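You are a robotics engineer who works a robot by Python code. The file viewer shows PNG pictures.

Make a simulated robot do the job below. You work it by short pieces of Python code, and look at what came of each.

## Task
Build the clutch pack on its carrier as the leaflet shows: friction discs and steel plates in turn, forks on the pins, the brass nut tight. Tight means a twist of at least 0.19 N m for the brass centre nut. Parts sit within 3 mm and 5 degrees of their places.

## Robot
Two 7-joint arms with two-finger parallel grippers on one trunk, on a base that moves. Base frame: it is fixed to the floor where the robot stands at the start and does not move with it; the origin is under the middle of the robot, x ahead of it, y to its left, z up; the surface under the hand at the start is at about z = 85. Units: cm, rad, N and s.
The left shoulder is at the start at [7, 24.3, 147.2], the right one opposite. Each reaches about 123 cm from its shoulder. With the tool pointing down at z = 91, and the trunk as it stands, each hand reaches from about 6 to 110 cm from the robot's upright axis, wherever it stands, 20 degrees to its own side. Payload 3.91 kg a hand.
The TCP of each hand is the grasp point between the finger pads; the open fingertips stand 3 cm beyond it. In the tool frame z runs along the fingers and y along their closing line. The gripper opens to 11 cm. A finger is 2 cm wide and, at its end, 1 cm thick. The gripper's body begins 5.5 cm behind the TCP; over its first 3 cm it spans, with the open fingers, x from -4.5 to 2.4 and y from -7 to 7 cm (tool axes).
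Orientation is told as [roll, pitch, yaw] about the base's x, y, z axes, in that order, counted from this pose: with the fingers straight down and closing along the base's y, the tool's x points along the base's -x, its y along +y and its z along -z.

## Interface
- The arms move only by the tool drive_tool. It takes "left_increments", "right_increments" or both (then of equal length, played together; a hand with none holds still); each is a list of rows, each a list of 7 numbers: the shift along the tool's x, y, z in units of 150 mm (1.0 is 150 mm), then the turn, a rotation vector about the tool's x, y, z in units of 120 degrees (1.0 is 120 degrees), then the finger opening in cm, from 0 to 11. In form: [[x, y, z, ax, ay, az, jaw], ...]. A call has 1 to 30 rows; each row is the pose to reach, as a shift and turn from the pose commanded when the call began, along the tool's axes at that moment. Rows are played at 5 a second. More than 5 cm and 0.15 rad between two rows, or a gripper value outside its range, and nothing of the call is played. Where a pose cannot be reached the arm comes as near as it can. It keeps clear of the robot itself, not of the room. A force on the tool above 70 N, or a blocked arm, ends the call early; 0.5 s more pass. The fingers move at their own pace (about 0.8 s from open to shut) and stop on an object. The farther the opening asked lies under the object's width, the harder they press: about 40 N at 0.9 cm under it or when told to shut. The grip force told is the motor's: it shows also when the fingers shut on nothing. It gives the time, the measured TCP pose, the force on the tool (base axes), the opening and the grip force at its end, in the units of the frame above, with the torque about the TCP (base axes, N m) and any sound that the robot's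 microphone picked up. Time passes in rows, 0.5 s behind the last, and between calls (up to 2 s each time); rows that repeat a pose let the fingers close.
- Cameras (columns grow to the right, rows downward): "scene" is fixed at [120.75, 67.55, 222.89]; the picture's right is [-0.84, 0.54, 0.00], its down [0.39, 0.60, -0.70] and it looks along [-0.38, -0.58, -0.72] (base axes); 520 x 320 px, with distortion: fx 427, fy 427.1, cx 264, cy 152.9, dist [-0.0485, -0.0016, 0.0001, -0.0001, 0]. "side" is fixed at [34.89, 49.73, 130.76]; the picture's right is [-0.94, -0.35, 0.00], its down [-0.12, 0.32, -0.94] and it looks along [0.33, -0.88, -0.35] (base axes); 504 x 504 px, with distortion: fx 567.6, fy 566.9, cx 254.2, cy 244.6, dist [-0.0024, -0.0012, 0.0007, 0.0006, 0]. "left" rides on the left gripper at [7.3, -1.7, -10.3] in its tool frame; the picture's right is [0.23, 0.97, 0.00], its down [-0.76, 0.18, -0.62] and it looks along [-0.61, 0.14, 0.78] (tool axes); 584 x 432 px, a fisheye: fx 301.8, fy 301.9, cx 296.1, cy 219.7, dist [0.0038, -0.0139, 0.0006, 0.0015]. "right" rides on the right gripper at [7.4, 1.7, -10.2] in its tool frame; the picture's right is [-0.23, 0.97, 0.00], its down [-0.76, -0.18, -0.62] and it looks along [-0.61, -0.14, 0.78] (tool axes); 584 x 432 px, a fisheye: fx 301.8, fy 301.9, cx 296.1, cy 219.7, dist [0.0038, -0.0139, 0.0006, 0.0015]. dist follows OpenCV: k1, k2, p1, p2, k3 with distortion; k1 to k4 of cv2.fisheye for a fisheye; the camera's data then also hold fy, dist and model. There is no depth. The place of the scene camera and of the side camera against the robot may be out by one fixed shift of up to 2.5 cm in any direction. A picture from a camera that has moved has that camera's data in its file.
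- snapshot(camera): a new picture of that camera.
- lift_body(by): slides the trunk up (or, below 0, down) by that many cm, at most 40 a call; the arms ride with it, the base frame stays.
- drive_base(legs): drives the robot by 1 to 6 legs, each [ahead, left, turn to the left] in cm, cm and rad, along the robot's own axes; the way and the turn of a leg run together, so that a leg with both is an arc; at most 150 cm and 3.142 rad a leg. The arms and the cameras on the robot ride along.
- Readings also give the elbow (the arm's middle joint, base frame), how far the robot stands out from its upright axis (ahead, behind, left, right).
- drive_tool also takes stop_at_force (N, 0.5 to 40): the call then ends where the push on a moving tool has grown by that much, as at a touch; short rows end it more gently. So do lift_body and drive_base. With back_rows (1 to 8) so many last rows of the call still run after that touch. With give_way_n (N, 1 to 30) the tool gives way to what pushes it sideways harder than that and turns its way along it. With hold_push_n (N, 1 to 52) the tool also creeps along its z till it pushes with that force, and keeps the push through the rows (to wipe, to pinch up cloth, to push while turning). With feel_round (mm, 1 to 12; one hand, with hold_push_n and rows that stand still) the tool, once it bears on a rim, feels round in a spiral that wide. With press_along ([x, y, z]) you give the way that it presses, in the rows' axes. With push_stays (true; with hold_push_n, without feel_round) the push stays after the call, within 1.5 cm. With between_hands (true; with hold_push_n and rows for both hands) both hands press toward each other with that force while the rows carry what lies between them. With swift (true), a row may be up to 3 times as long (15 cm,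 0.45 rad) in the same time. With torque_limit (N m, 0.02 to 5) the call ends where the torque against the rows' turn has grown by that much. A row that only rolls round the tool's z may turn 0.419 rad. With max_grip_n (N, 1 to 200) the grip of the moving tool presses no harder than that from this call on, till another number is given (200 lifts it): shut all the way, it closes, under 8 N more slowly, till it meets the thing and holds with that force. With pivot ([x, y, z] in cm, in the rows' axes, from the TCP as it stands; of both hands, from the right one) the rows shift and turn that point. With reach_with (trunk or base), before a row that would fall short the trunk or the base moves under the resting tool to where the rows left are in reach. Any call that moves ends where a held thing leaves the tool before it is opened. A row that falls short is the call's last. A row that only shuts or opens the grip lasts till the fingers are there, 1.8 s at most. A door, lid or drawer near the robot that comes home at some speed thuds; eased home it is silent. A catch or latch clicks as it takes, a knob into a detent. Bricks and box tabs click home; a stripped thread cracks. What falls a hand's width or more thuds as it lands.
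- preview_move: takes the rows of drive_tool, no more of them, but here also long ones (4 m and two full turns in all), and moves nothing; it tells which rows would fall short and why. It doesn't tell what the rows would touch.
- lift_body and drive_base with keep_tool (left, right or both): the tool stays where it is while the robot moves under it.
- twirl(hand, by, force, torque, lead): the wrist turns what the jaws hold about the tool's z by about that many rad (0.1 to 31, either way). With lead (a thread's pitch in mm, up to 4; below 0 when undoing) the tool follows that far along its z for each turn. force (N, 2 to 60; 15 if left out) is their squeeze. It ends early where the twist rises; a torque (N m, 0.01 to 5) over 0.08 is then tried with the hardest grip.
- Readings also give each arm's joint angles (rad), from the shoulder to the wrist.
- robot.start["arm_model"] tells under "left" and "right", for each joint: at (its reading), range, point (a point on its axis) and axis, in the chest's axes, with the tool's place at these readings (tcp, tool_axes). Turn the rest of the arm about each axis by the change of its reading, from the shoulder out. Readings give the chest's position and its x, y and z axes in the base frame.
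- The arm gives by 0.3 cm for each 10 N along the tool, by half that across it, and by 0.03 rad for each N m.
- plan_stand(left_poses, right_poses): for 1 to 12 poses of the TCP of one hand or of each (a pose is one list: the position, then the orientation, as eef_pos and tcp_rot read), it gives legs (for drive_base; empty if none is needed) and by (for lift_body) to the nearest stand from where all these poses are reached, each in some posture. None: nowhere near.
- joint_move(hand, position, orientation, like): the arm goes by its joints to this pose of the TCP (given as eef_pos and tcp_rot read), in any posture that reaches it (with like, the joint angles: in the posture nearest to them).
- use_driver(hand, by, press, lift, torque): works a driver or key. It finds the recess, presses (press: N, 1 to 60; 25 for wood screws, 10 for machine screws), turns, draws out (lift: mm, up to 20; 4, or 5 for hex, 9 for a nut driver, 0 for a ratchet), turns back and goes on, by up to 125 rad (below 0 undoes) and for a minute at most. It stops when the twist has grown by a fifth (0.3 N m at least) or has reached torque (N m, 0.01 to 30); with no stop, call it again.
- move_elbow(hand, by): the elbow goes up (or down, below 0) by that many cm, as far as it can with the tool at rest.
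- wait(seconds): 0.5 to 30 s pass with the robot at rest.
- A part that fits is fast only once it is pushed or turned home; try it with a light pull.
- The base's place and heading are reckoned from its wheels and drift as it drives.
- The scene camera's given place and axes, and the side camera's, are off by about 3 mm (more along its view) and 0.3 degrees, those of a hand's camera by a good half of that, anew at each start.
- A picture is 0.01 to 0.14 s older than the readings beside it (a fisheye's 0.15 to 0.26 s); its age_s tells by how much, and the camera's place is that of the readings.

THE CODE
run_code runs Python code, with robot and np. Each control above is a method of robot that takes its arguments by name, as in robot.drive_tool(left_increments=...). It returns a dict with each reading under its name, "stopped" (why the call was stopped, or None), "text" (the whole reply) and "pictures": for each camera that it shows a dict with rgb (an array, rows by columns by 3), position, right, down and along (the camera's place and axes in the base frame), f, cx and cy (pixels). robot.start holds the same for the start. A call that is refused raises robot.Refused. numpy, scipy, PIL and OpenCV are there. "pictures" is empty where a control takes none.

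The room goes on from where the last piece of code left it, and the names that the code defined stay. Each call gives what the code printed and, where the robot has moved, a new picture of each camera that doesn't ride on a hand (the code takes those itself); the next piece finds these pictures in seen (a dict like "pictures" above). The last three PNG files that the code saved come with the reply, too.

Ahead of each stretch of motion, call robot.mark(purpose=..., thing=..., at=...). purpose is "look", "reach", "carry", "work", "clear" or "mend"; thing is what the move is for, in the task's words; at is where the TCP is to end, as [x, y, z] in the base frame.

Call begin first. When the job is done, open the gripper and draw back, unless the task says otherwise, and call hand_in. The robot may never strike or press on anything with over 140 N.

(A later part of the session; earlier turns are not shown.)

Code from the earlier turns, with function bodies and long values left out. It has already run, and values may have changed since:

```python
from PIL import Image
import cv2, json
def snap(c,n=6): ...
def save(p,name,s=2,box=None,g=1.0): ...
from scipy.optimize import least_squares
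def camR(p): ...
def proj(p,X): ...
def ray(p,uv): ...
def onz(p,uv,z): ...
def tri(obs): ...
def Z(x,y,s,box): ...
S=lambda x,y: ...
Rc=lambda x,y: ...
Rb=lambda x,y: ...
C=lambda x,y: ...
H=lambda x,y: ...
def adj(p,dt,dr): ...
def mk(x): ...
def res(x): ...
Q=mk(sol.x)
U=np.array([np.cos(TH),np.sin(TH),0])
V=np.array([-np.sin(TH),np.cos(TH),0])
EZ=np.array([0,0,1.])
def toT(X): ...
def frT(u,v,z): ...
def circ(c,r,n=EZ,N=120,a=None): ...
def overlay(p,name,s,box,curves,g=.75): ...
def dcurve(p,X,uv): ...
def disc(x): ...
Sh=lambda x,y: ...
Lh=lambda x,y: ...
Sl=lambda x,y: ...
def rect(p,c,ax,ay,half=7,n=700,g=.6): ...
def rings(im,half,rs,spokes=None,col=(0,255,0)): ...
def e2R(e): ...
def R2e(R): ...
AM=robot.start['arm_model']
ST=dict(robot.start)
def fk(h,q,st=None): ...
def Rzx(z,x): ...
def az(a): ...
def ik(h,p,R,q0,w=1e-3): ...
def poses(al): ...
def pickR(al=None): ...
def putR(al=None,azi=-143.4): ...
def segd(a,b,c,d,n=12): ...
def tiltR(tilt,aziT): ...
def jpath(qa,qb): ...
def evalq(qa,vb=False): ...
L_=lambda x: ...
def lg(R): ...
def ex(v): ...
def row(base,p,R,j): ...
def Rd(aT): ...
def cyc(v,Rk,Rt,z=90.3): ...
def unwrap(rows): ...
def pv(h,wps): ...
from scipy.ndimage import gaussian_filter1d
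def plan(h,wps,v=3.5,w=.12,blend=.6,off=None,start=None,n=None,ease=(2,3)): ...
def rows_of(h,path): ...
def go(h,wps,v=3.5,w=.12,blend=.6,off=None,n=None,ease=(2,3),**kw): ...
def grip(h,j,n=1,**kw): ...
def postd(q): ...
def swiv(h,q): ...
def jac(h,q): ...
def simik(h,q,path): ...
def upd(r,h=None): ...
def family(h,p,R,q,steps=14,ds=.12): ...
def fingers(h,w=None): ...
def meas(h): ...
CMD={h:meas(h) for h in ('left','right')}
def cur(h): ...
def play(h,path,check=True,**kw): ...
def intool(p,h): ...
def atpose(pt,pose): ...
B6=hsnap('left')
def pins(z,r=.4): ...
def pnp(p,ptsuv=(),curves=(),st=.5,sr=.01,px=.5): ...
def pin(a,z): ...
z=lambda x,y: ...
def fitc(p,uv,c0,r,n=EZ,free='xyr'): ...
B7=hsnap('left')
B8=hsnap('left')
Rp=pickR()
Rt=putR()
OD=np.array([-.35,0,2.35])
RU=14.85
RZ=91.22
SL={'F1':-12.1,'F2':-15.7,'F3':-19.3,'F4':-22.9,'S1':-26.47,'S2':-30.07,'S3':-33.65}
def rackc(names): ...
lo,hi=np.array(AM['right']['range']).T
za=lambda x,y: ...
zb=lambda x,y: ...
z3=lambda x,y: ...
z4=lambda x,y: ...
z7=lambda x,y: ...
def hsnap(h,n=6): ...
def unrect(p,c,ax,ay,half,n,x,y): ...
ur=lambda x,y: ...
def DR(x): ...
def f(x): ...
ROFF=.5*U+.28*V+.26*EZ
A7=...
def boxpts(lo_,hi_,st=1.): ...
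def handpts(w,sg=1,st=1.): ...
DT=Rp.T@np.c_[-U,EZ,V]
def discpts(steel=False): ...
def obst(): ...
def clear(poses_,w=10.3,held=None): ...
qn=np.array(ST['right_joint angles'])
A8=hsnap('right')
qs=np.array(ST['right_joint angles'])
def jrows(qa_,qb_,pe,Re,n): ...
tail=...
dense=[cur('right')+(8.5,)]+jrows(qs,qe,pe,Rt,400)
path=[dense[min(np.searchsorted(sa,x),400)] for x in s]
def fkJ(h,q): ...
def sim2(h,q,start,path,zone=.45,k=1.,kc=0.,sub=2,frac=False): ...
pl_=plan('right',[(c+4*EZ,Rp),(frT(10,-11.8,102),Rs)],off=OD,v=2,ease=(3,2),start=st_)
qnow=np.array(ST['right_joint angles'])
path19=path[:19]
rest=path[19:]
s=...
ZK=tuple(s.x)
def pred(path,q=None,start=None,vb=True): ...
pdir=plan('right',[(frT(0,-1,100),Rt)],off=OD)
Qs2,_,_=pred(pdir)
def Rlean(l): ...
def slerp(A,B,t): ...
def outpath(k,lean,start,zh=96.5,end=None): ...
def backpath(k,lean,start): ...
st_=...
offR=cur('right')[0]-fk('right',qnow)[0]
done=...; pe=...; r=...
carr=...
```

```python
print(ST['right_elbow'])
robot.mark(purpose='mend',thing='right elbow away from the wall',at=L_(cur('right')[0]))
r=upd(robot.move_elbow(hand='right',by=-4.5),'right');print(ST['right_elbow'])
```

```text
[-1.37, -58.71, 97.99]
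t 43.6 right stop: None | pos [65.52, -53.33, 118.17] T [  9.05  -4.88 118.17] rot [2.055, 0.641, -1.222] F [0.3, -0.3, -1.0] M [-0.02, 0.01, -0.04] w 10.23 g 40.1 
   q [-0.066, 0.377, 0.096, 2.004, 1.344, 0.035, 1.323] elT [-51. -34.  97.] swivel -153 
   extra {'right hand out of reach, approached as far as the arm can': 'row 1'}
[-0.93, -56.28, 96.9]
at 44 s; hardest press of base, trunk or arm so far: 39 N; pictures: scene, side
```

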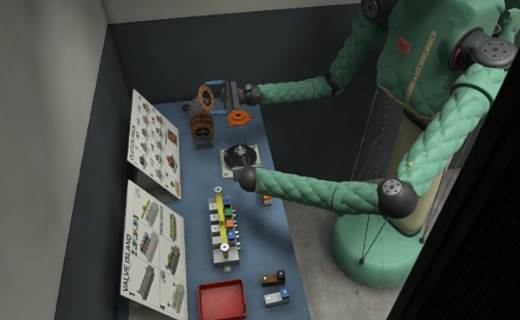

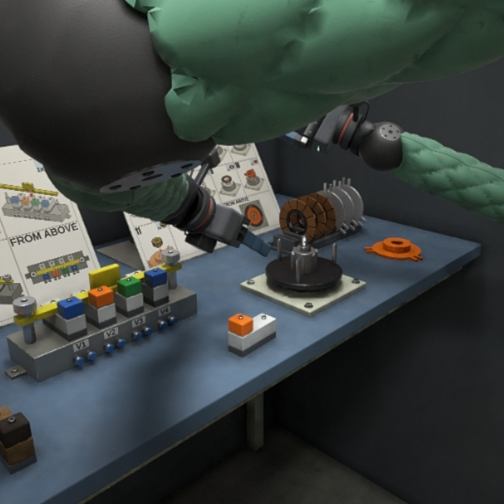

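```python
def sim2(h,q,start,path,zone=.45,k=1.,lam=1e-5,sub=2,its=3):
    q=np.array(q,float);p,R,_=fkJ(h,q);o=start[0]-p;dR_=start[1]@R.T;lo,hi=np.array(AM[h]['range']).T;out=[];prev=start
    for x in path:
        w=cv2.Rodrigues(prev[1].T@x[1])[0].ravel()
        for s_ in range(1,sub+1):
            t=s_/sub;pt=prev[0]*(1-t)+x[0]*t-o;Rg=dR_.T@prev[1]@cv2.Rodrigues(t*w)[0]
            for it in range(its):
                p,R,J=fkJ(h,q);e=np.r_[(pt-p)/100,cv2.Rodrigues(Rg@R.T)[0].ravel()];Ji=J.T@np.linalg.inv(J@J.T+lam*np.eye(6))
                g=k*(np.maximum(0,lo+zone-q)-np.maximum(0,q-hi+zone))
                q=np.clip(q+Ji@e+(g-Ji@(J@g))*.6/sub/its,lo,hi)
        out.append(q.copy());prev=x
    return out
qnow=np.array(ST['right_joint angles']);pf,Rf,_=fk('right',qnow);offR=cur('right')[0]-pf;dR=cur('right')[1]@Rf.T
def via(dq):
    p,R,_=fk('right',qnow+dq);R=dR@R;return (p+offR+R@OD,R)
for dq in ([0,0,0,0,0,-.15,0],[-.02,-.04,-.0,-.05,0,-.2,.05],[-.02,-.04,-.0,-.05,0,-.3,.05]):
    v1=via(np.array(dq));path=plan('right',[v1,(frT(0,-1,100),Rt)],off=OD,ease=(1,3),blend=.3);print(dq,toT(v1[0]),{k:v.min() for k,v in clear(path,held=False).items()})
    for lam,sub in ((1e-5,10),(1e-4,4),(1e-3,4),(1e-2,4)):
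        Qs=sim2('right',qnow,cur('right'),path,*ZK,lam,sub);print('  ',lam,np.array([toT(fk('right',x)[2][3])[1] for x in Qs]).round(0),Qs[-1].round(2))
    pv('right',path+tail)
```

```text
[0, 0, 0, 0, 0, -0.15, 0] [ 10.423  -1.537 116.938] {'rack': np.float64(12.5), 'carrier': np.float64(4.5), 'left': np.float64(10.3), 'leaf': np.float64(24.5), 'wall': np.float64(24.5)}
   1e-05 [-34. -32. -28. -26. -24. -24. -24. -24. -25. -26. -26. -27. -27. -27.] [-0.12  0.2   0.3   2.04  1.05 -1.16  2.31]
   0.0001 [-34. -32. -28. -25. -24. -24. -24. -24. -25. -25. -26. -27. -27. -27.] [-0.12  0.19  0.3   2.04  1.04 -1.17  2.31]
   0.001 [-34. -32. -28. -25. -24. -24. -24. -24. -25. -25. -26. -27. -27. -27.] [-0.12  0.2   0.3   2.04  1.04 -1.17  2.31]
   0.01 [-34. -32. -28. -26. -25. -24. -24. -25. -25. -26. -26. -27. -27. -27.] [-0.12  0.2   0.3   2.04  1.05 -1.16  2.31]
every row is in reach
[-0.02, -0.04, -0.0, -0.05, 0, -0.2, 0.05] [ 10.423  -0.802 111.18 ] {'rack': np.float64(12.5), 'carrier': np.float64(4.5), 'left': np.float64(10.2), 'leaf': np.float64(24.5), 'wall': np.float64(24.5)}
   1e-05 [-34. -33. -31. -28. -26. -25. -25. -25. -26. -27. -28. -28. -29. -29.] [-0.13  0.23  0.28  2.04  1.06 -1.13  2.33]
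   0.0001 [-34. -33. -31. -28. -26. -25. -25. -25. -26. -27. -27. -28. -28. -29.] [-0.13  0.23  0.28  2.04  1.05 -1.14  2.32]
   0.001 [-34. -33. -31. -28. -26. -25. -25. -25. -26. -27. -28. -28. -29. -29.] [-0.13  0.23  0.28  2.04  1.06 -1.14  2.32]
   0.01 [-34. -33. -32. -28. -26. -25. -25. -26. -26. -27. -28. -28. -29. -29.] [-0.13  0.23  0.28  2.04  1.06 -1.13  2.33]
every row is in reach
[-0.02, -0.04, -0.0, -0.05, 0, -0.3, 0.05] [  9.6     0.73  109.944] {'rack': np.float64(12.5), 'carrier': np.float64(4.5), 'left': np.float64(10.1), 'leaf': np.float64(24.5), 'wall': np.float64(24.5)}
   1e-05 [-34. -33. -33. -32. -30. -29. -28. -29. -29. -30. -30. -31. -31. -31.] [-0.14  0.28  0.25  2.04  1.07 -1.09  2.36]
   0.0001 [-34. -33. -33. -32. -30. -29. -28. -28. -29. -29. -30. -31. -31. -31.] [-0.14  0.28  0.25  2.04  1.07 -1.09  2.35]
   0.001 [-34. -33. -33. -32. -30. -29. -28. -29. -29. -30. -30. -31. -31. -31.] [-0.14  0.28  0.25  2.04  1.07 -1.09  2.36]
   0.01 [-34. -34. -34. -32. -30. -29. -29. -29. -29. -30. -30. -31. -31. -32.] [-0.14  0.28  0.25  2.04  1.07 -1.08  2.36]
every row is in reach
at 44 s; hardest press of base, trunk or arm so far: 39 N; pictures: scene, side
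```

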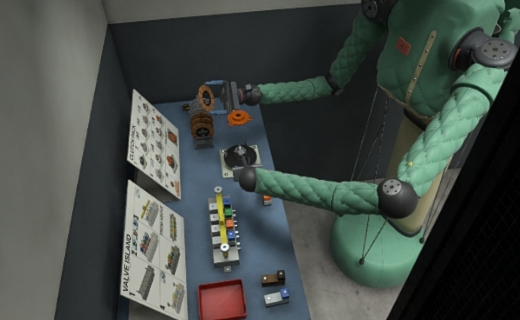

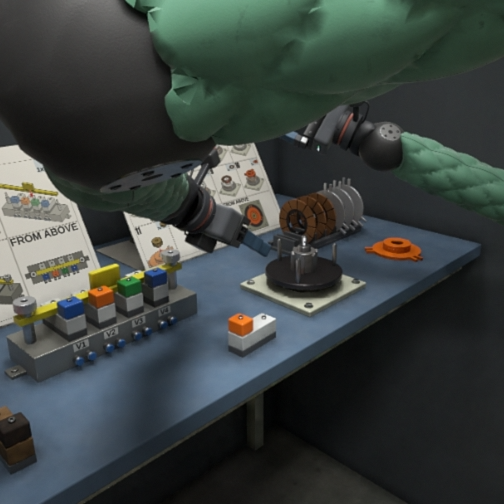

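```python
robot.mark(purpose='carry',thing='first friction disc onto the hub',at=L_(frT(0,0,89.9)-Rt@OD))
v1=via(np.array([-.02,-.04,0,-.05,0,-.2,.05]))
path=plan('right',[v1,(frT(.3,0,99),Rt),(frT(.3,.1,95.2),Rt)],off=OD,ease=(1,4),blend=.3)
print(clear(path,held=False)['carrier'])
r=play('right',path)
A9=hsnap('right');overlay(A9,'a.png',3,(80,20,520,330),carr)
B9=hsnap('left');save(B9,'b.png',6,(170,0,400,180),.7)
```

```text
[12.5 10.2  8.2  7.6  7.1  7.1  6.9  6.2  5.5  5.   4.3  3.9  3.   2.1  1.5]
t 46.9 right stop: None | pos [57.78, -46.44, 96.6] T [-0.79 -1.63 96.6 ] rot [0.001, 1.114, -2.504] F [-0.8, -0.7, -1.5] M [-0.01, -0.02, 0.0] w 10.23 g 40.2 
   q [-0.134, 0.208, 0.251, 1.957, 1.061, -1.073, 2.248] elT [-58. -28.  95.] swivel -162 
   meas-cmd [-0.11 -0.03  0.06] [-0.002  0.002 -0.002]
at 47 s; hardest press of base, trunk or arm so far: 39 N; pictures: scene, side, a.png, b.png
```

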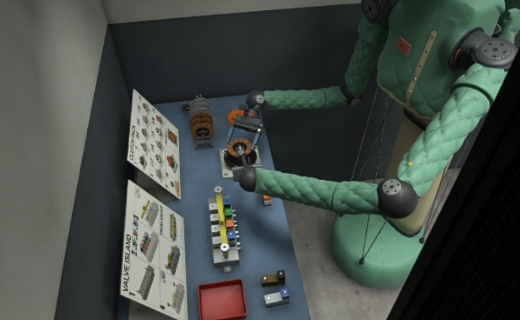

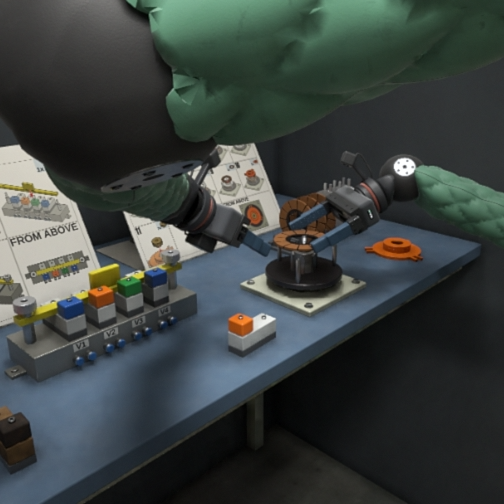

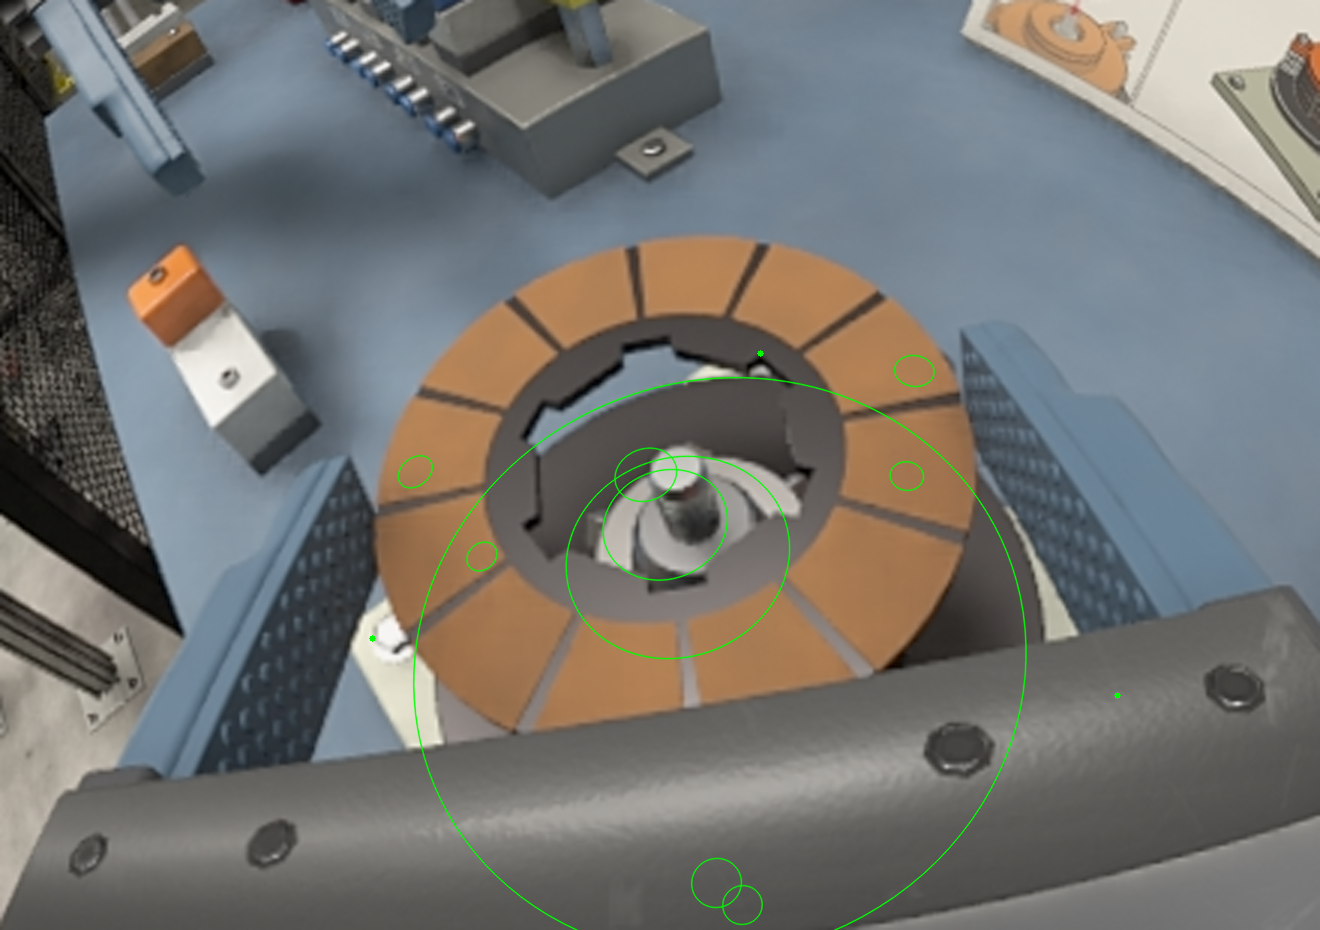

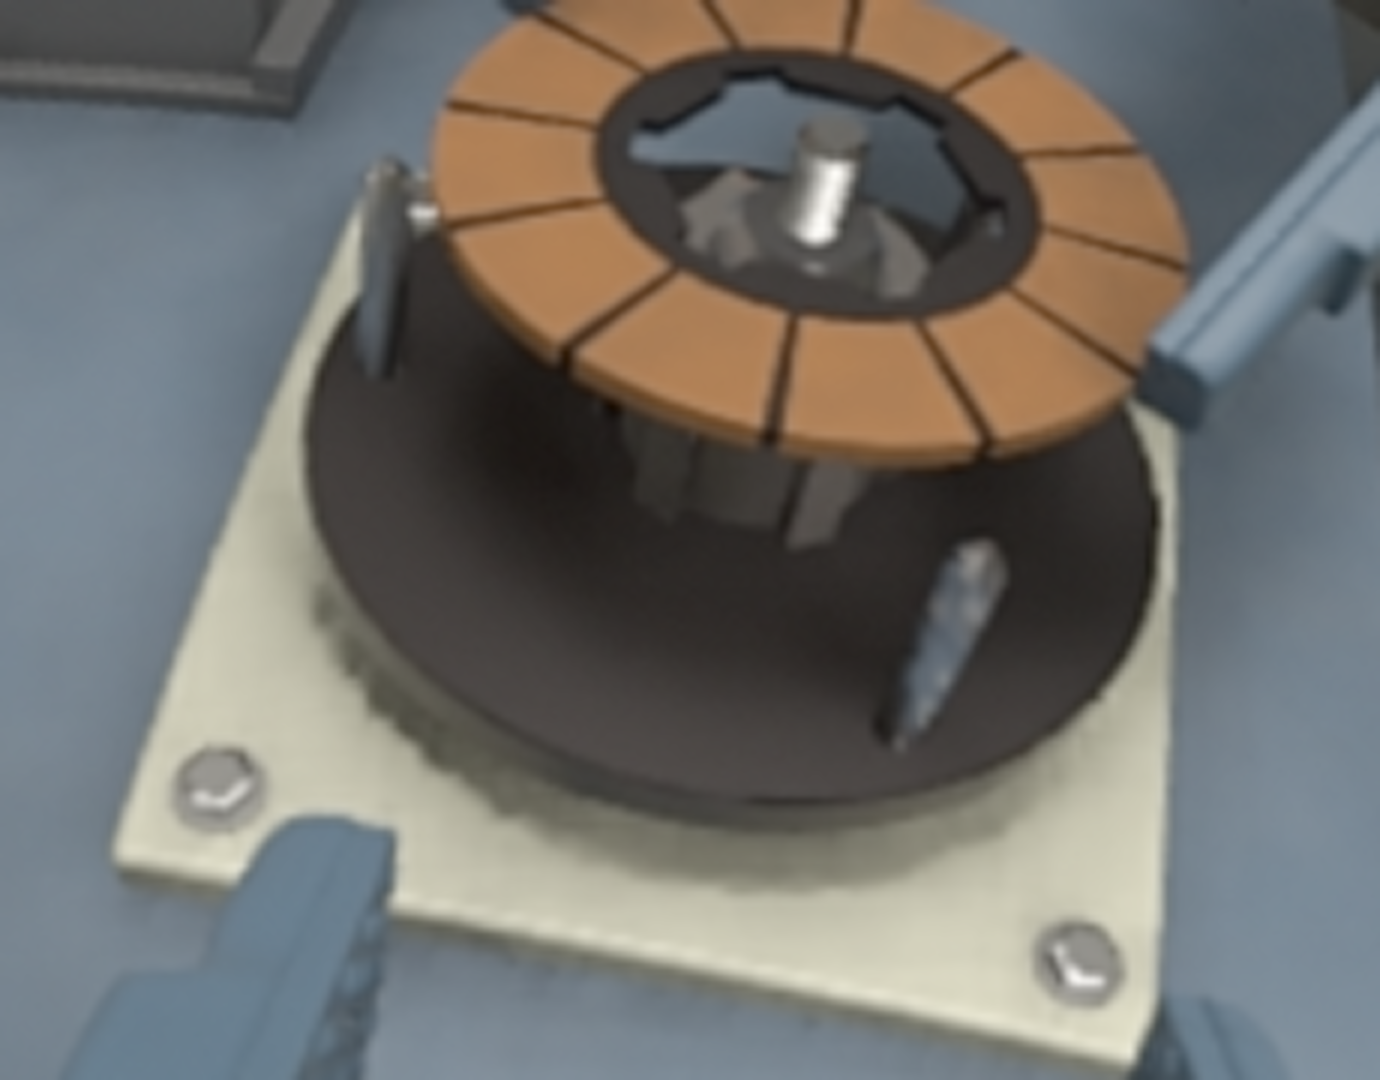

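```python
from scipy.ndimage import map_coordinates
def edges(p,X,Tn,Nn,kind,ch,rng_=4,thr=3):
    """X points, Tn tangents, Nn normals (world). returns found uv, image normals, mask"""
    uv=proj(p,X);t=proj(p,X+.02*Tn)-uv;t/=np.linalg.norm(t,axis=1,keepdims=True);n=np.c_[-t[:,1],t[:,0]]
    n*=np.sign(((proj(p,X+.02*Nn)-uv)*n).sum(1))[:,None]
    s=np.arange(-rng_-1,rng_+1.01,.1);G=uv[:,None]+s[None,:,None]*n[:,None]
    im=p['rgb']@np.array(ch,float);pr=map_coordinates(im,[G[...,1],G[...,0]],order=3,mode='nearest')
    d=gaussian_filter1d(pr,6,axis=1,order=1)*10;v=gaussian_filter1d(pr,14,axis=1,order=2)*100
    kind=np.broadcast_to(kind,len(X))[:,None]
    sc=np.where(kind==2,v,np.where(kind==0,np.abs(d),d*kind))[:,10:-10];i=sc.argmax(1)
    ok=(sc.max(1)>thr)&(i>0)&(i<sc.shape[1]-1)&(uv[:,1]>3)&(uv[:,1]<im.shape[0]-4)
    return uv+s[10:-10][i][:,None]*n,n,ok
def cfeat(r,z,angs,kind,c=(0,0)):
    a=np.radians(np.asarray(angs,float));e=np.c_[np.cos(a),np.sin(a),0*a];t=np.c_[-np.sin(a),np.cos(a),0*a]
    return np.c_[e*r+[c[0],c[1],z],t,e,np.full(len(a),kind)]
an=[a+b for a in range(0,360,30) for b in (7,15,23)]
FF=[cfeat(5,0,an,-1),cfeat(3,0,an,1)]
for r_ in (3.3,3.7,4.1,4.4,4.7):
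    f_=cfeat(r_,0,range(0,360,30),2);FF.append(f_[:,[0,1,2,6,7,8,3,4,5,9]])
FF=np.vstack(FF)
def bodymask(uv): return uv[:,1]<np.interp(uv[:,0],[100,200,300,400,510],[277,268,254,236,212])-5
def fobs(p,c,R,sc=1.,rng_=4,right=True):
    X=FF[:,:3]*sc@R.T+c;Nn=FF[:,6:9]@R.T
    uv,n,ok=edges(p,X,FF[:,3:6]@R.T,Nn,FF[:,9],[1,.2,-.6],rng_,1.5)
    ok&=~((FF[:,9]==-1)&(((p['position']-X)*Nn).sum(1)>-.5))
    if right: ok&=bodymask(uv)
    return FF[ok,:3],uv[ok],n[ok]
def fres(p,o,c,R,sc=1.): return ((proj(p,o[0]*sc@R.T+c)-o[1])*o[2]).sum(1)
def fitF(p,c,R,sc=1.,right=True,rs=(9,6,3,2)):
    for rg in rs:
        o=fobs(p,c,R,sc,rg,right)
        s=least_squares(lambda x:fres(p,o,c+x[:3],ex(x[3:])@R,sc),np.zeros(6),loss='cauchy',f_scale=rg/6);c=c+s.x[:3];R=ex(s.x[3:])@R
    print('fitF n',len(o[0]),'med',np.median(np.abs(s.fun)).round(2));return c,R,o
cT,RT_,oR=fitF(A9['tool'],OD+.26*DT[:,2],DT);print(cT,np.degrees(lg(DT.T@RT_)))
for A in (A7,A8): a,b,_=fitF(A['tool'],OD+.26*DT[:,2],DT);print(a,np.degrees(lg(DT.T@b)))
save(B8,'a.png',7,(180,5,380,185),.6);save(A9,'b.png',12,(255,140,365,230),.8)
```

```text
fitF n 114 med 0.1
[0.068 0.071 2.349] [-0.086 -0.339  0.062]
fitF n 88 med 0.14
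[-0.006  0.074  2.439] [-0.193 -0.604  0.175]
fitF n 109 med 0.12
[0.031 0.082 2.372] [-0.145 -0.266  0.098]
at 47 s; hardest press of base, trunk or arm so far: 39 N; pictures: a.png, b.png
```

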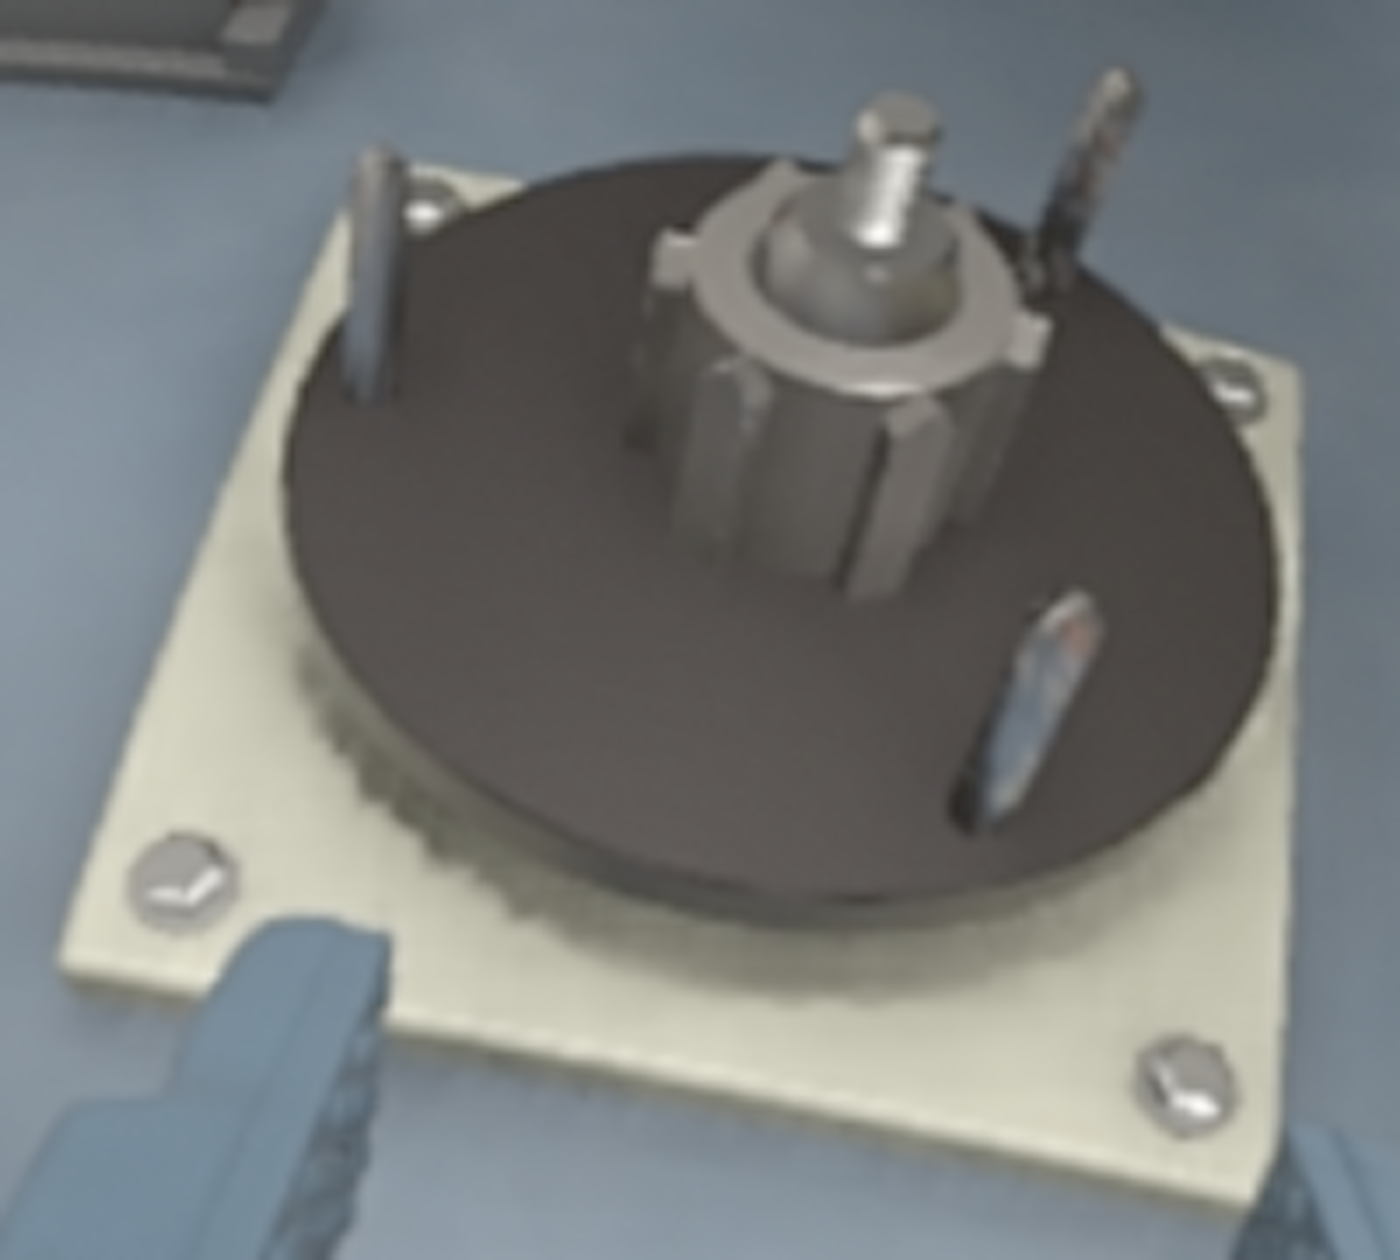

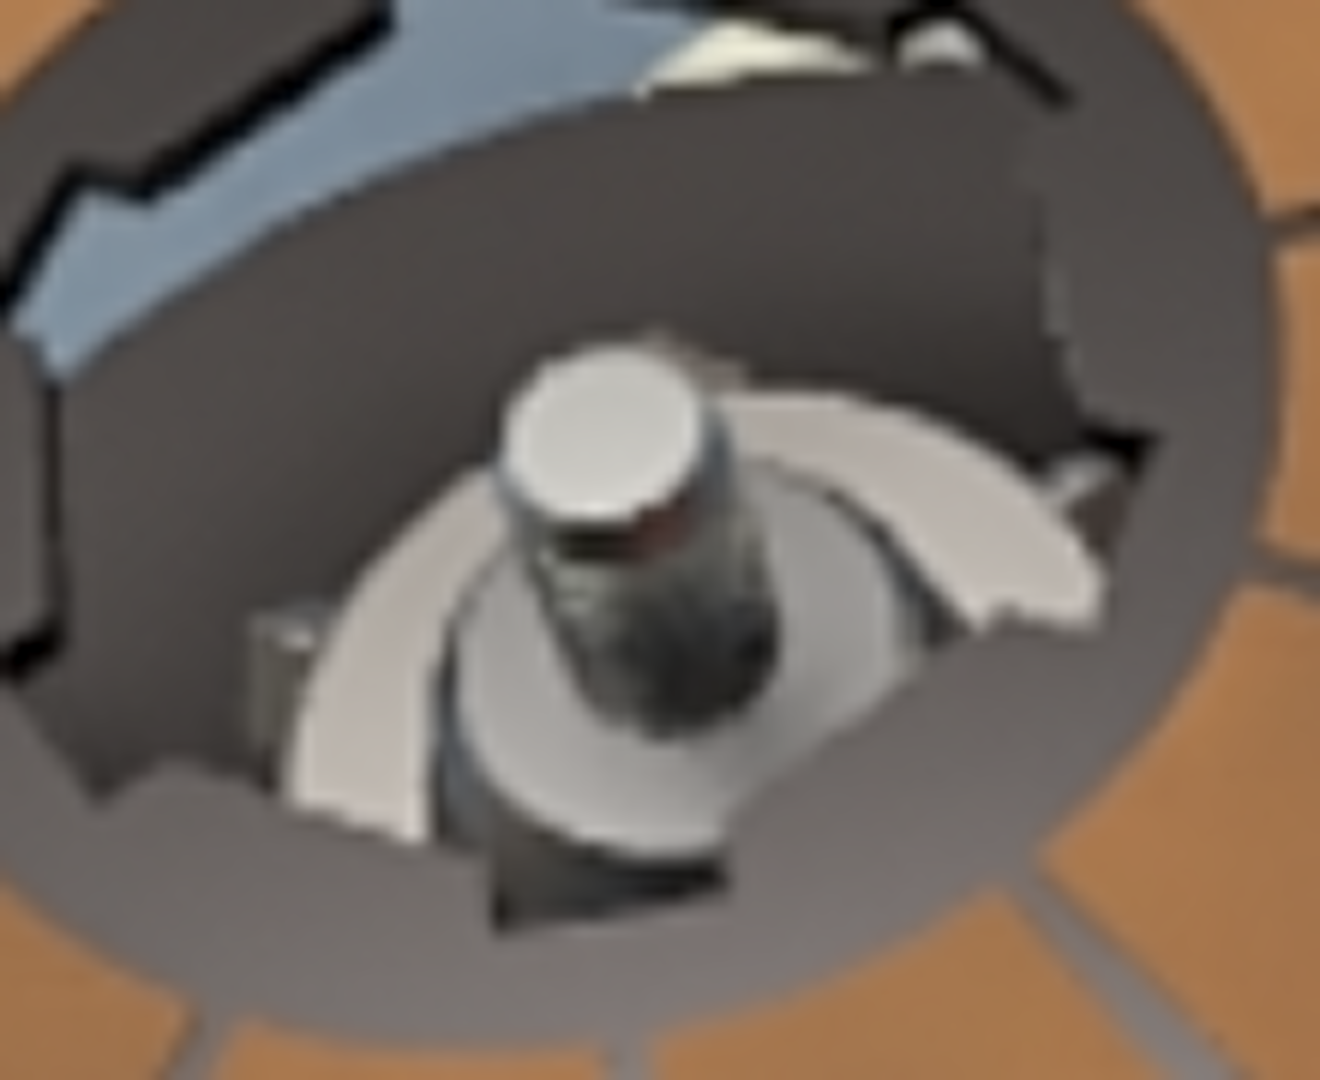

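```python
z8=lambda x,y:Z(x,y,7,(180,5));z9=lambda x,y:Z(x,y,12,(255,140));z93=lambda x,y:Z(x,y,3,(80,20));z6=lambda x,y:Z(x,y,4,(130,30));zl9=lambda x,y:Z(x,y,6,(170,0))
M=lambda z,l:np.array([z(*x) for x in l])
OB=[(B8,dict(b11=z8(184,862),b01=z8(1191,1066),b00=z8(1236,376),b10=z8(428,195),p0=z8(380,151),p120=z8(1075,601),p240=z8(1117,73),st=z8(899,116)),
      dict(car=M(z8,[(282,470),(320,345),(480,204),(600,166),(720,153),(1150,315),(1240,440),(1279,590),(1250,720),(1130,835),(880,897),(650,860),(470,765),(340,630)]),hub=M(z8,[(694,262),(730,198),(820,386),(880,393),(960,378),(1019,305),(995,240)]))),
    (A9,dict(b01=z93(388,633),st=z9(602,433)),dict(sh=M(z9,[(456,665),(490,775),(570,835),(680,857),(905,615),(860,520),(780,466),(480,580)]),hub=M(z9,[(290,780),(312,660),(380,555),(470,477),(770,392),(880,403),(990,460),(1080,548)]),
      car=np.vstack([M(z9,[(85,368),(200,270),(350,185),(500,126),(660,90),(850,72)]),M(z93,[(440,735),(436,690),(1010,505),(1035,570),(1044,630)])]))),
    (B7,dict(b10=z7(369,170),b00=z7(969,305),p0=z7(229,465),st=z7(692,541)),dict(car=M(z7,[(620,170),(440,212),(310,335),(252,530),(270,660),(760,195),(940,350),(982,490)]),hub=M(z7,[(515,537),(660,393),(803,537),(660,681)]),sh=M(z7,[(591,540),(668,461),(668,618)]))),
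    (B6,dict(b10=z6(337,226),b00=z6(936,353),b01=z6(815,937),p0=z6(239,521),st=z6(609,587)),dict(car=M(z6,[(580,241),(400,291),(280,415),(236,580),(760,292),(880,415),(920,520)]),sh=M(z6,[(668,587),(605,521),(605,652)]))),
    (Q['right'],dict(b00=Rc(407,123),b01=Rc(985,397),b11=Rc(769,988),b10=Rc(206,799),p240=Rc(608,398),p120=Rc(1062,622),p0=Rc(676,973),st=Rc(864,706)),dict(car=M(Rc,[(333,600),(400,392),(520,268),(650,234),(800,276),(925,420),(973,620),(930,795),(830,893),(640,958),(470,912),(365,760)]))),
    (Q['side'],dict(b00=S(755,689),b01=S(472,833),b11=S(124,694),p240=S(627,468),p120=S(405,566),p0=S(295,443),st=S(446,428)),dict(car=M(S,[(214,635),(250,582),(350,549),(550,553),(650,594),(675,635),(620,695),(480,722),(330,712),(240,677)])))]
gn=['zb','Rc','rp','zp','zs','zsh','rsh','hx','hy','zh','rh','pa'];g0=np.array([86.7,7.1,6.1,93.6,95.6,94,1.08,0,0,92.9,2.1,0])
def model(g):
    d=dict(zip(gn,g));m={'b%d%d'%(i,j):frT(14*i-7,14*j-7,d['zb']) for i in (0,1) for j in (0,1)}
    for a in (0,120,240): m['p%d'%a]=frT(d['rp']*np.cos(np.radians(a)+d['pa']),d['rp']*np.sin(np.radians(a)+d['pa']),d['zp'])
    m['st']=frT(0,0,d['zs']);m['car']=circ(frT(0,0,89),d['Rc']);m['sh']=circ(frT(0,0,d['zsh']),d['rsh']);m['hub']=circ(frT(d['hx'],d['hy'],d['zh']),d['rh']);return m
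# disc in the left view: start from hand-picked groove ends
RD0=Rt@DT
def gp(aT,r): return r*az(aT-23.4)
GL=[(0,5,zl9(441,226)),(330,5,zl9(447,104)),(30,5,zl9(566,351)),(60,5,zl9(773,432)),(90,5,zl9(988,440)),(180,5,zl9(1141,148)),(150,5,zl9(1188,268)),(210,5,zl9(1016,53)),(240,3,zl9(850,54)),(60,3,zl9(795,316))]
best=None
for da in (0,30):
    s=least_squares(lambda x:np.concatenate([proj(B9,x[:3]+ex(x[3:])@gp(a+da,r))-uv for a,r,uv in GL]),np.r_[frT(0,0,95.5),0,0,0]);print(da,toT(s.x[:3]),s.x[3:])
    if best is None or abs(s.x[5])<abs(best[5]): best=s.x
cL,RL,oL=fitF(B9,best[:3],ex(best[3:])@RD0,right=False,rs=(3,2,2))
def f(x):
    m=model(x[:12]);r=[];cams_=[adj(o[0],x[19+6*i:22+6*i],x[22+6*i:25+6*i]) for i,o in enumerate(OB)]
    for i,(p,pp,cc) in enumerate(OB):
        r+=[x[19+6*i:22+6*i]/1.,x[22+6*i:25+6*i]/.008]
        r+=[(proj(cams_[i],m[k])-uv)/.5 for k,uv in pp.items()]+[dcurve(cams_[i],m[k],uv)/.4 for k,uv in cc.items()]
    R=ex(x[15:18])@RD0
    r+=[fres(cams_[0],oL,x[12:15],R,x[18])/.4,fres(cams_[1],oR,x[12:15],R,x[18])/.4]
    return np.concatenate(r)
s=least_squares(f,np.r_[g0,frT(0,0,95.5),0,0,0,1,np.zeros(36)],loss='soft_l1',x_scale='jac');x=s.x
GEO=dict(zip(gn,x[:12].round(3)));print({k:float(v) for k,v in GEO.items()});MOD=model(x[:12])
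print('disc top',toT(x[12:15]),'rot u,v,z deg',np.degrees([x[15:18]@U,x[15:18]@V,x[17]]),'scale',x[18]);print(x[19:].reshape(6,6),np.sqrt(np.mean(s.fun**2)))
OBS=adj(B8,x[19:22],x[22:25]);A9c=adj(A9,x[25:28],x[28:31]);SC=x[18];xs=x.copy()
hubc=frT(GEO['hx'],GEO['hy'],GEO['zh'])
Image.fromarray(np.hstack([rings(rect(p,hubc,U,V,3.5,600,.6),3.5,[GEO['rh'],2.5],list(range(0,360,60))) for p in (OBS,A9c)])).save('a.png')
Image.fromarray(rings(rect(A9c,x[12:15]-.1*EZ,U,V,3.5,900,.6),3.5,[2.1,2.5],list(range(0,360,60)))).save('b.png')
```

```text
0 [ 0.639  1.444 96.046] [0.009 0.01  0.527]
30 [ 0.639  1.444 96.046] [0.006 0.011 0.003]
fitF n 101 med 0.09
{'zb': 86.723, 'Rc': 7.173, 'rp': 6.104, 'zp': 93.535, 'zs': 95.656, 'zsh': 93.863, 'rsh': 1.028, 'hx': -0.039, 'hy': -0.02, 'zh': 92.84, 'rh': 2.08, 'pa': 0.001}
disc top [ 0.045  0.658 95.376] rot u,v,z deg [0.405 0.466 0.235] scale 1.0384583377342596
[[-0.481  0.33   0.002  0.007 -0.001  0.002]
 [-0.369  0.255  0.22   0.004  0.     0.003]
 [-0.394  0.226 -0.498  0.002 -0.001  0.003]
 [-0.383  0.157 -0.328  0.004  0.001  0.   ]
 [-0.135 -0.32   0.189  0.003 -0.001  0.   ]
 [-0.556 -0.083  0.434  0.005 -0.006  0.003]] 0.8278939613827457
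at 47 s; hardest press of base, trunk or arm so far: 39 N; pictures: a.png, b.png
```

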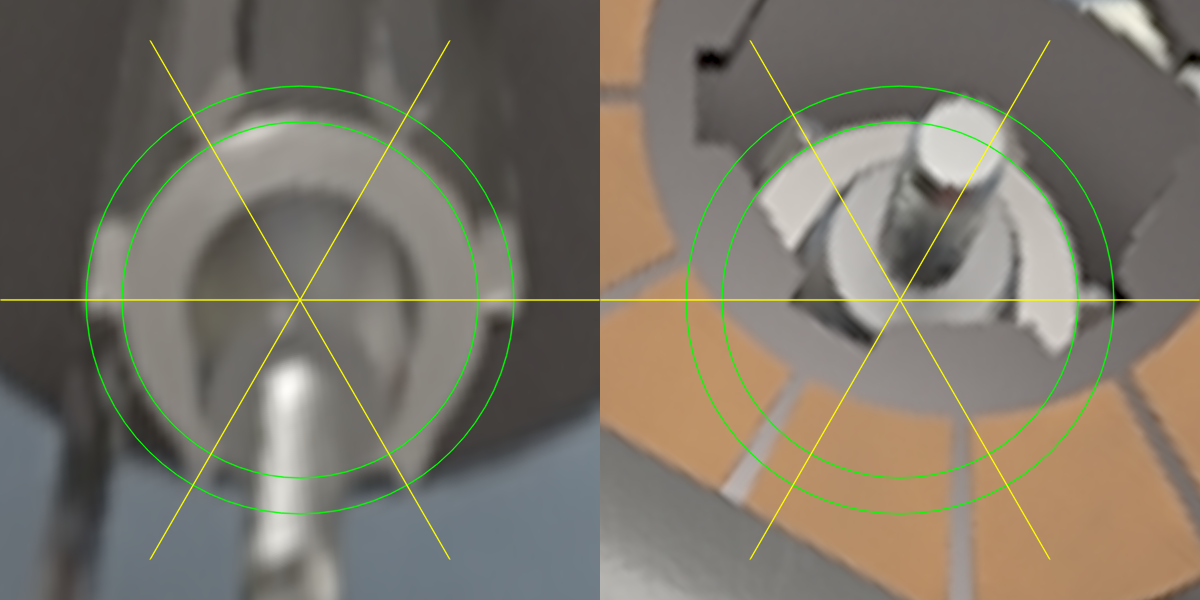

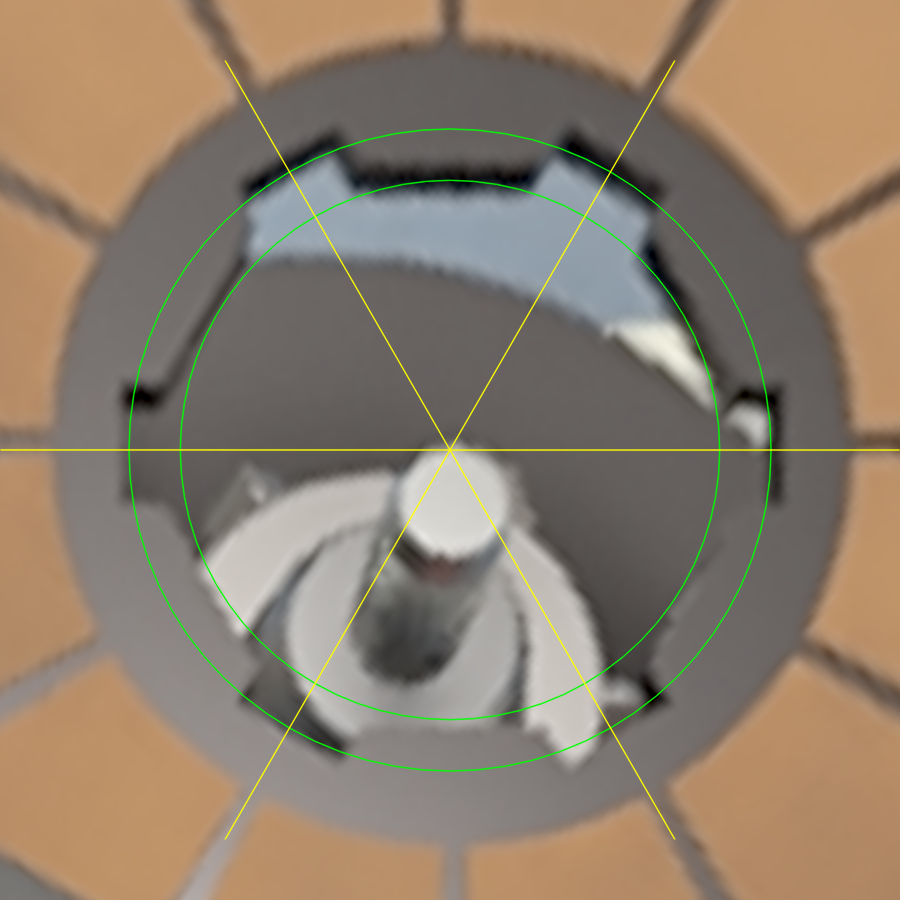

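```python
LUM=[.3,.59,.11]
def obscam(n=6):
    p=dict(OBS);p['rgb']=snap('left',n)['rgb']
    a=(OBS['rgb']@LUM).astype(np.float32);b=(p['rgb']@LUM).astype(np.float32);sh=[]
    for (x0,y0,x1,y1) in ((185,115,218,150),(335,145,364,178)):
        w=np.eye(2,3,dtype=np.float32)
        try: _,w=cv2.findTransformECC(a[y0:y1,x0:x1].copy(),b[y0:y1,x0:x1].copy(),w,cv2.MOTION_TRANSLATION,(3,50,1e-5),None,1);sh.append(w[:,2])
        except cv2.error: pass
    d=np.mean(sh,0) if sh else np.zeros(2);p['cx']+=d[0];p['cy']+=d[1];p['shift']=np.array(sh);return p
def studuv(p):
    c=MOD['st'].copy();f_=cfeat(1,0,range(0,360,15),-1);r=.42
    for rg in (7,4,2):
        uv,n,ok=edges(p,c+r*f_[:,:3],f_[:,3:6],f_[:,6:9],-1,LUM,rg,4)
        s=least_squares(lambda x:np.r_[((proj(p,c+np.r_[x[:2],0]+x[2]*f_[ok,:3])-uv[ok])*n[ok]).sum(1),(x[2]-.42)*50],[0,0,.42],loss='cauchy',f_scale=rg/5);c=c+np.r_[s.x[:2],0];r=s.x[2]
    return proj(p,c),r,np.median(np.abs(s.fun))
RCOR=xs[25:31].copy()
def locF(show=True):
    global RCOR
    A=hsnap('right');B=obscam();Ac=adj(A,RCOR[:3],RCOR[3:])
    cT,RT_,oR=fitF(A['tool'],DC,DT,SC)
    Rw=camR(Ac)@camR(A['tool']).T;c0=Rw@(cT-A['tool']['position'])+Ac['position'];R0_=Rw@RT_
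    cL,RL,oL=fitF(B,c0,R0_,SC,False,(6,4,2,2));su,sr,se=studuv(Ac)
    def f(x):
        q=adj(A,x[6:9],x[9:12]);R=ex(x[3:6])@RD0
        return np.r_[fres(B,oL,x[:3],R,SC)/.5,fres(q,oR,x[:3],R,SC)/.5,(proj(q,MOD['st'])-su)/.3,(x[9:12]-RCOR[3:])/.005]
    s=least_squares(f,np.r_[cL,lg(RL@RD0.T),RCOR],loss='soft_l1',x_scale='jac');x=s.x
    print('in tool',cT,np.degrees(lg(DT.T@RT_)),'| pred',toT(c0),'left',toT(cL),'stud r %.2f e %.2f'%(sr,se),'shift',B['shift'].ravel())
    print('DISC top',toT(x[:3]),'rot',np.degrees([x[3:6]@U,x[3:6]@V,x[5]]),'rcor',x[6:])
    Ac=adj(A,x[6:9],x[9:12]);R=ex(x[3:6])@RD0
    if show:
        cv=[circ(x[:3],3*SC,R[:,2]),(MOD['hub'],(255,0,255)),(circ(MOD['st'],.42),(255,0,255))]
        overlay(Ac,'a.png',8,(225,110,380,240),cv,.7);overlay(B,'b.png',7,(210,0,380,140),cv,.7)
    return dict(c=x[:3],rot=x[3:6],cT=cT,RT=RT_,A=Ac,B=B,rcor=x[6:])
DC=np.array([-.2,.015,2.84])
def correct(c,rot,cT,z,yaw=0.,ctr=None,gain=1.):
    ctr=hubc if ctr is None else ctr
    p,R=cur('right');return (p+R@cT+np.r_[ctr[:2]-c[:2],z-c[2]],ex(gain*(np.array([0,0,np.radians(yaw)])-rot))@R)
tg=correct(xs[12:15],xs[15:18],DC,93.7,.2)
r=go('right',[tg],off=DC,v=.8,ease=(1,2),stop_at_force=5)
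Lc=locF()
```

```text
t 48.8 right stop: None | pos [57.53, -46.96, 94.75] T [-0.81 -2.2  94.75] rot [0.014, 1.118, -2.489] F [0.1, -0.3, 0.0] M [-0.02, 0.02, -0.01] w 10.23 g 39.8 
   q [-0.147, 0.206, 0.255, 1.929, 1.082, -1.051, 2.201] elT [-58. -28.  94.] swivel -162 
   meas-cmd [-0.    0.07 -0.14] [ 0.006 -0.001  0.003]
fitF n 115 med 0.1
fitF n 117 med 0.1
in tool [-0.201  0.016  2.84 ] [-0.077 -0.297  0.046] | pred [-0.041  0.004 93.661] left [ 0.023  0.001 93.481] stud r 0.42 e 0.10 shift [0.201 0.405 0.205 0.389]
DISC top [ 0.02  -0.068 93.424] rot [-0.086  0.08   0.223] rcor [-0.303  0.177 -0.009  0.003  0.003  0.003]
at 49 s; hardest press of base, trunk or arm so far: 39 N; pictures: scene, side, a.png, b.png
```

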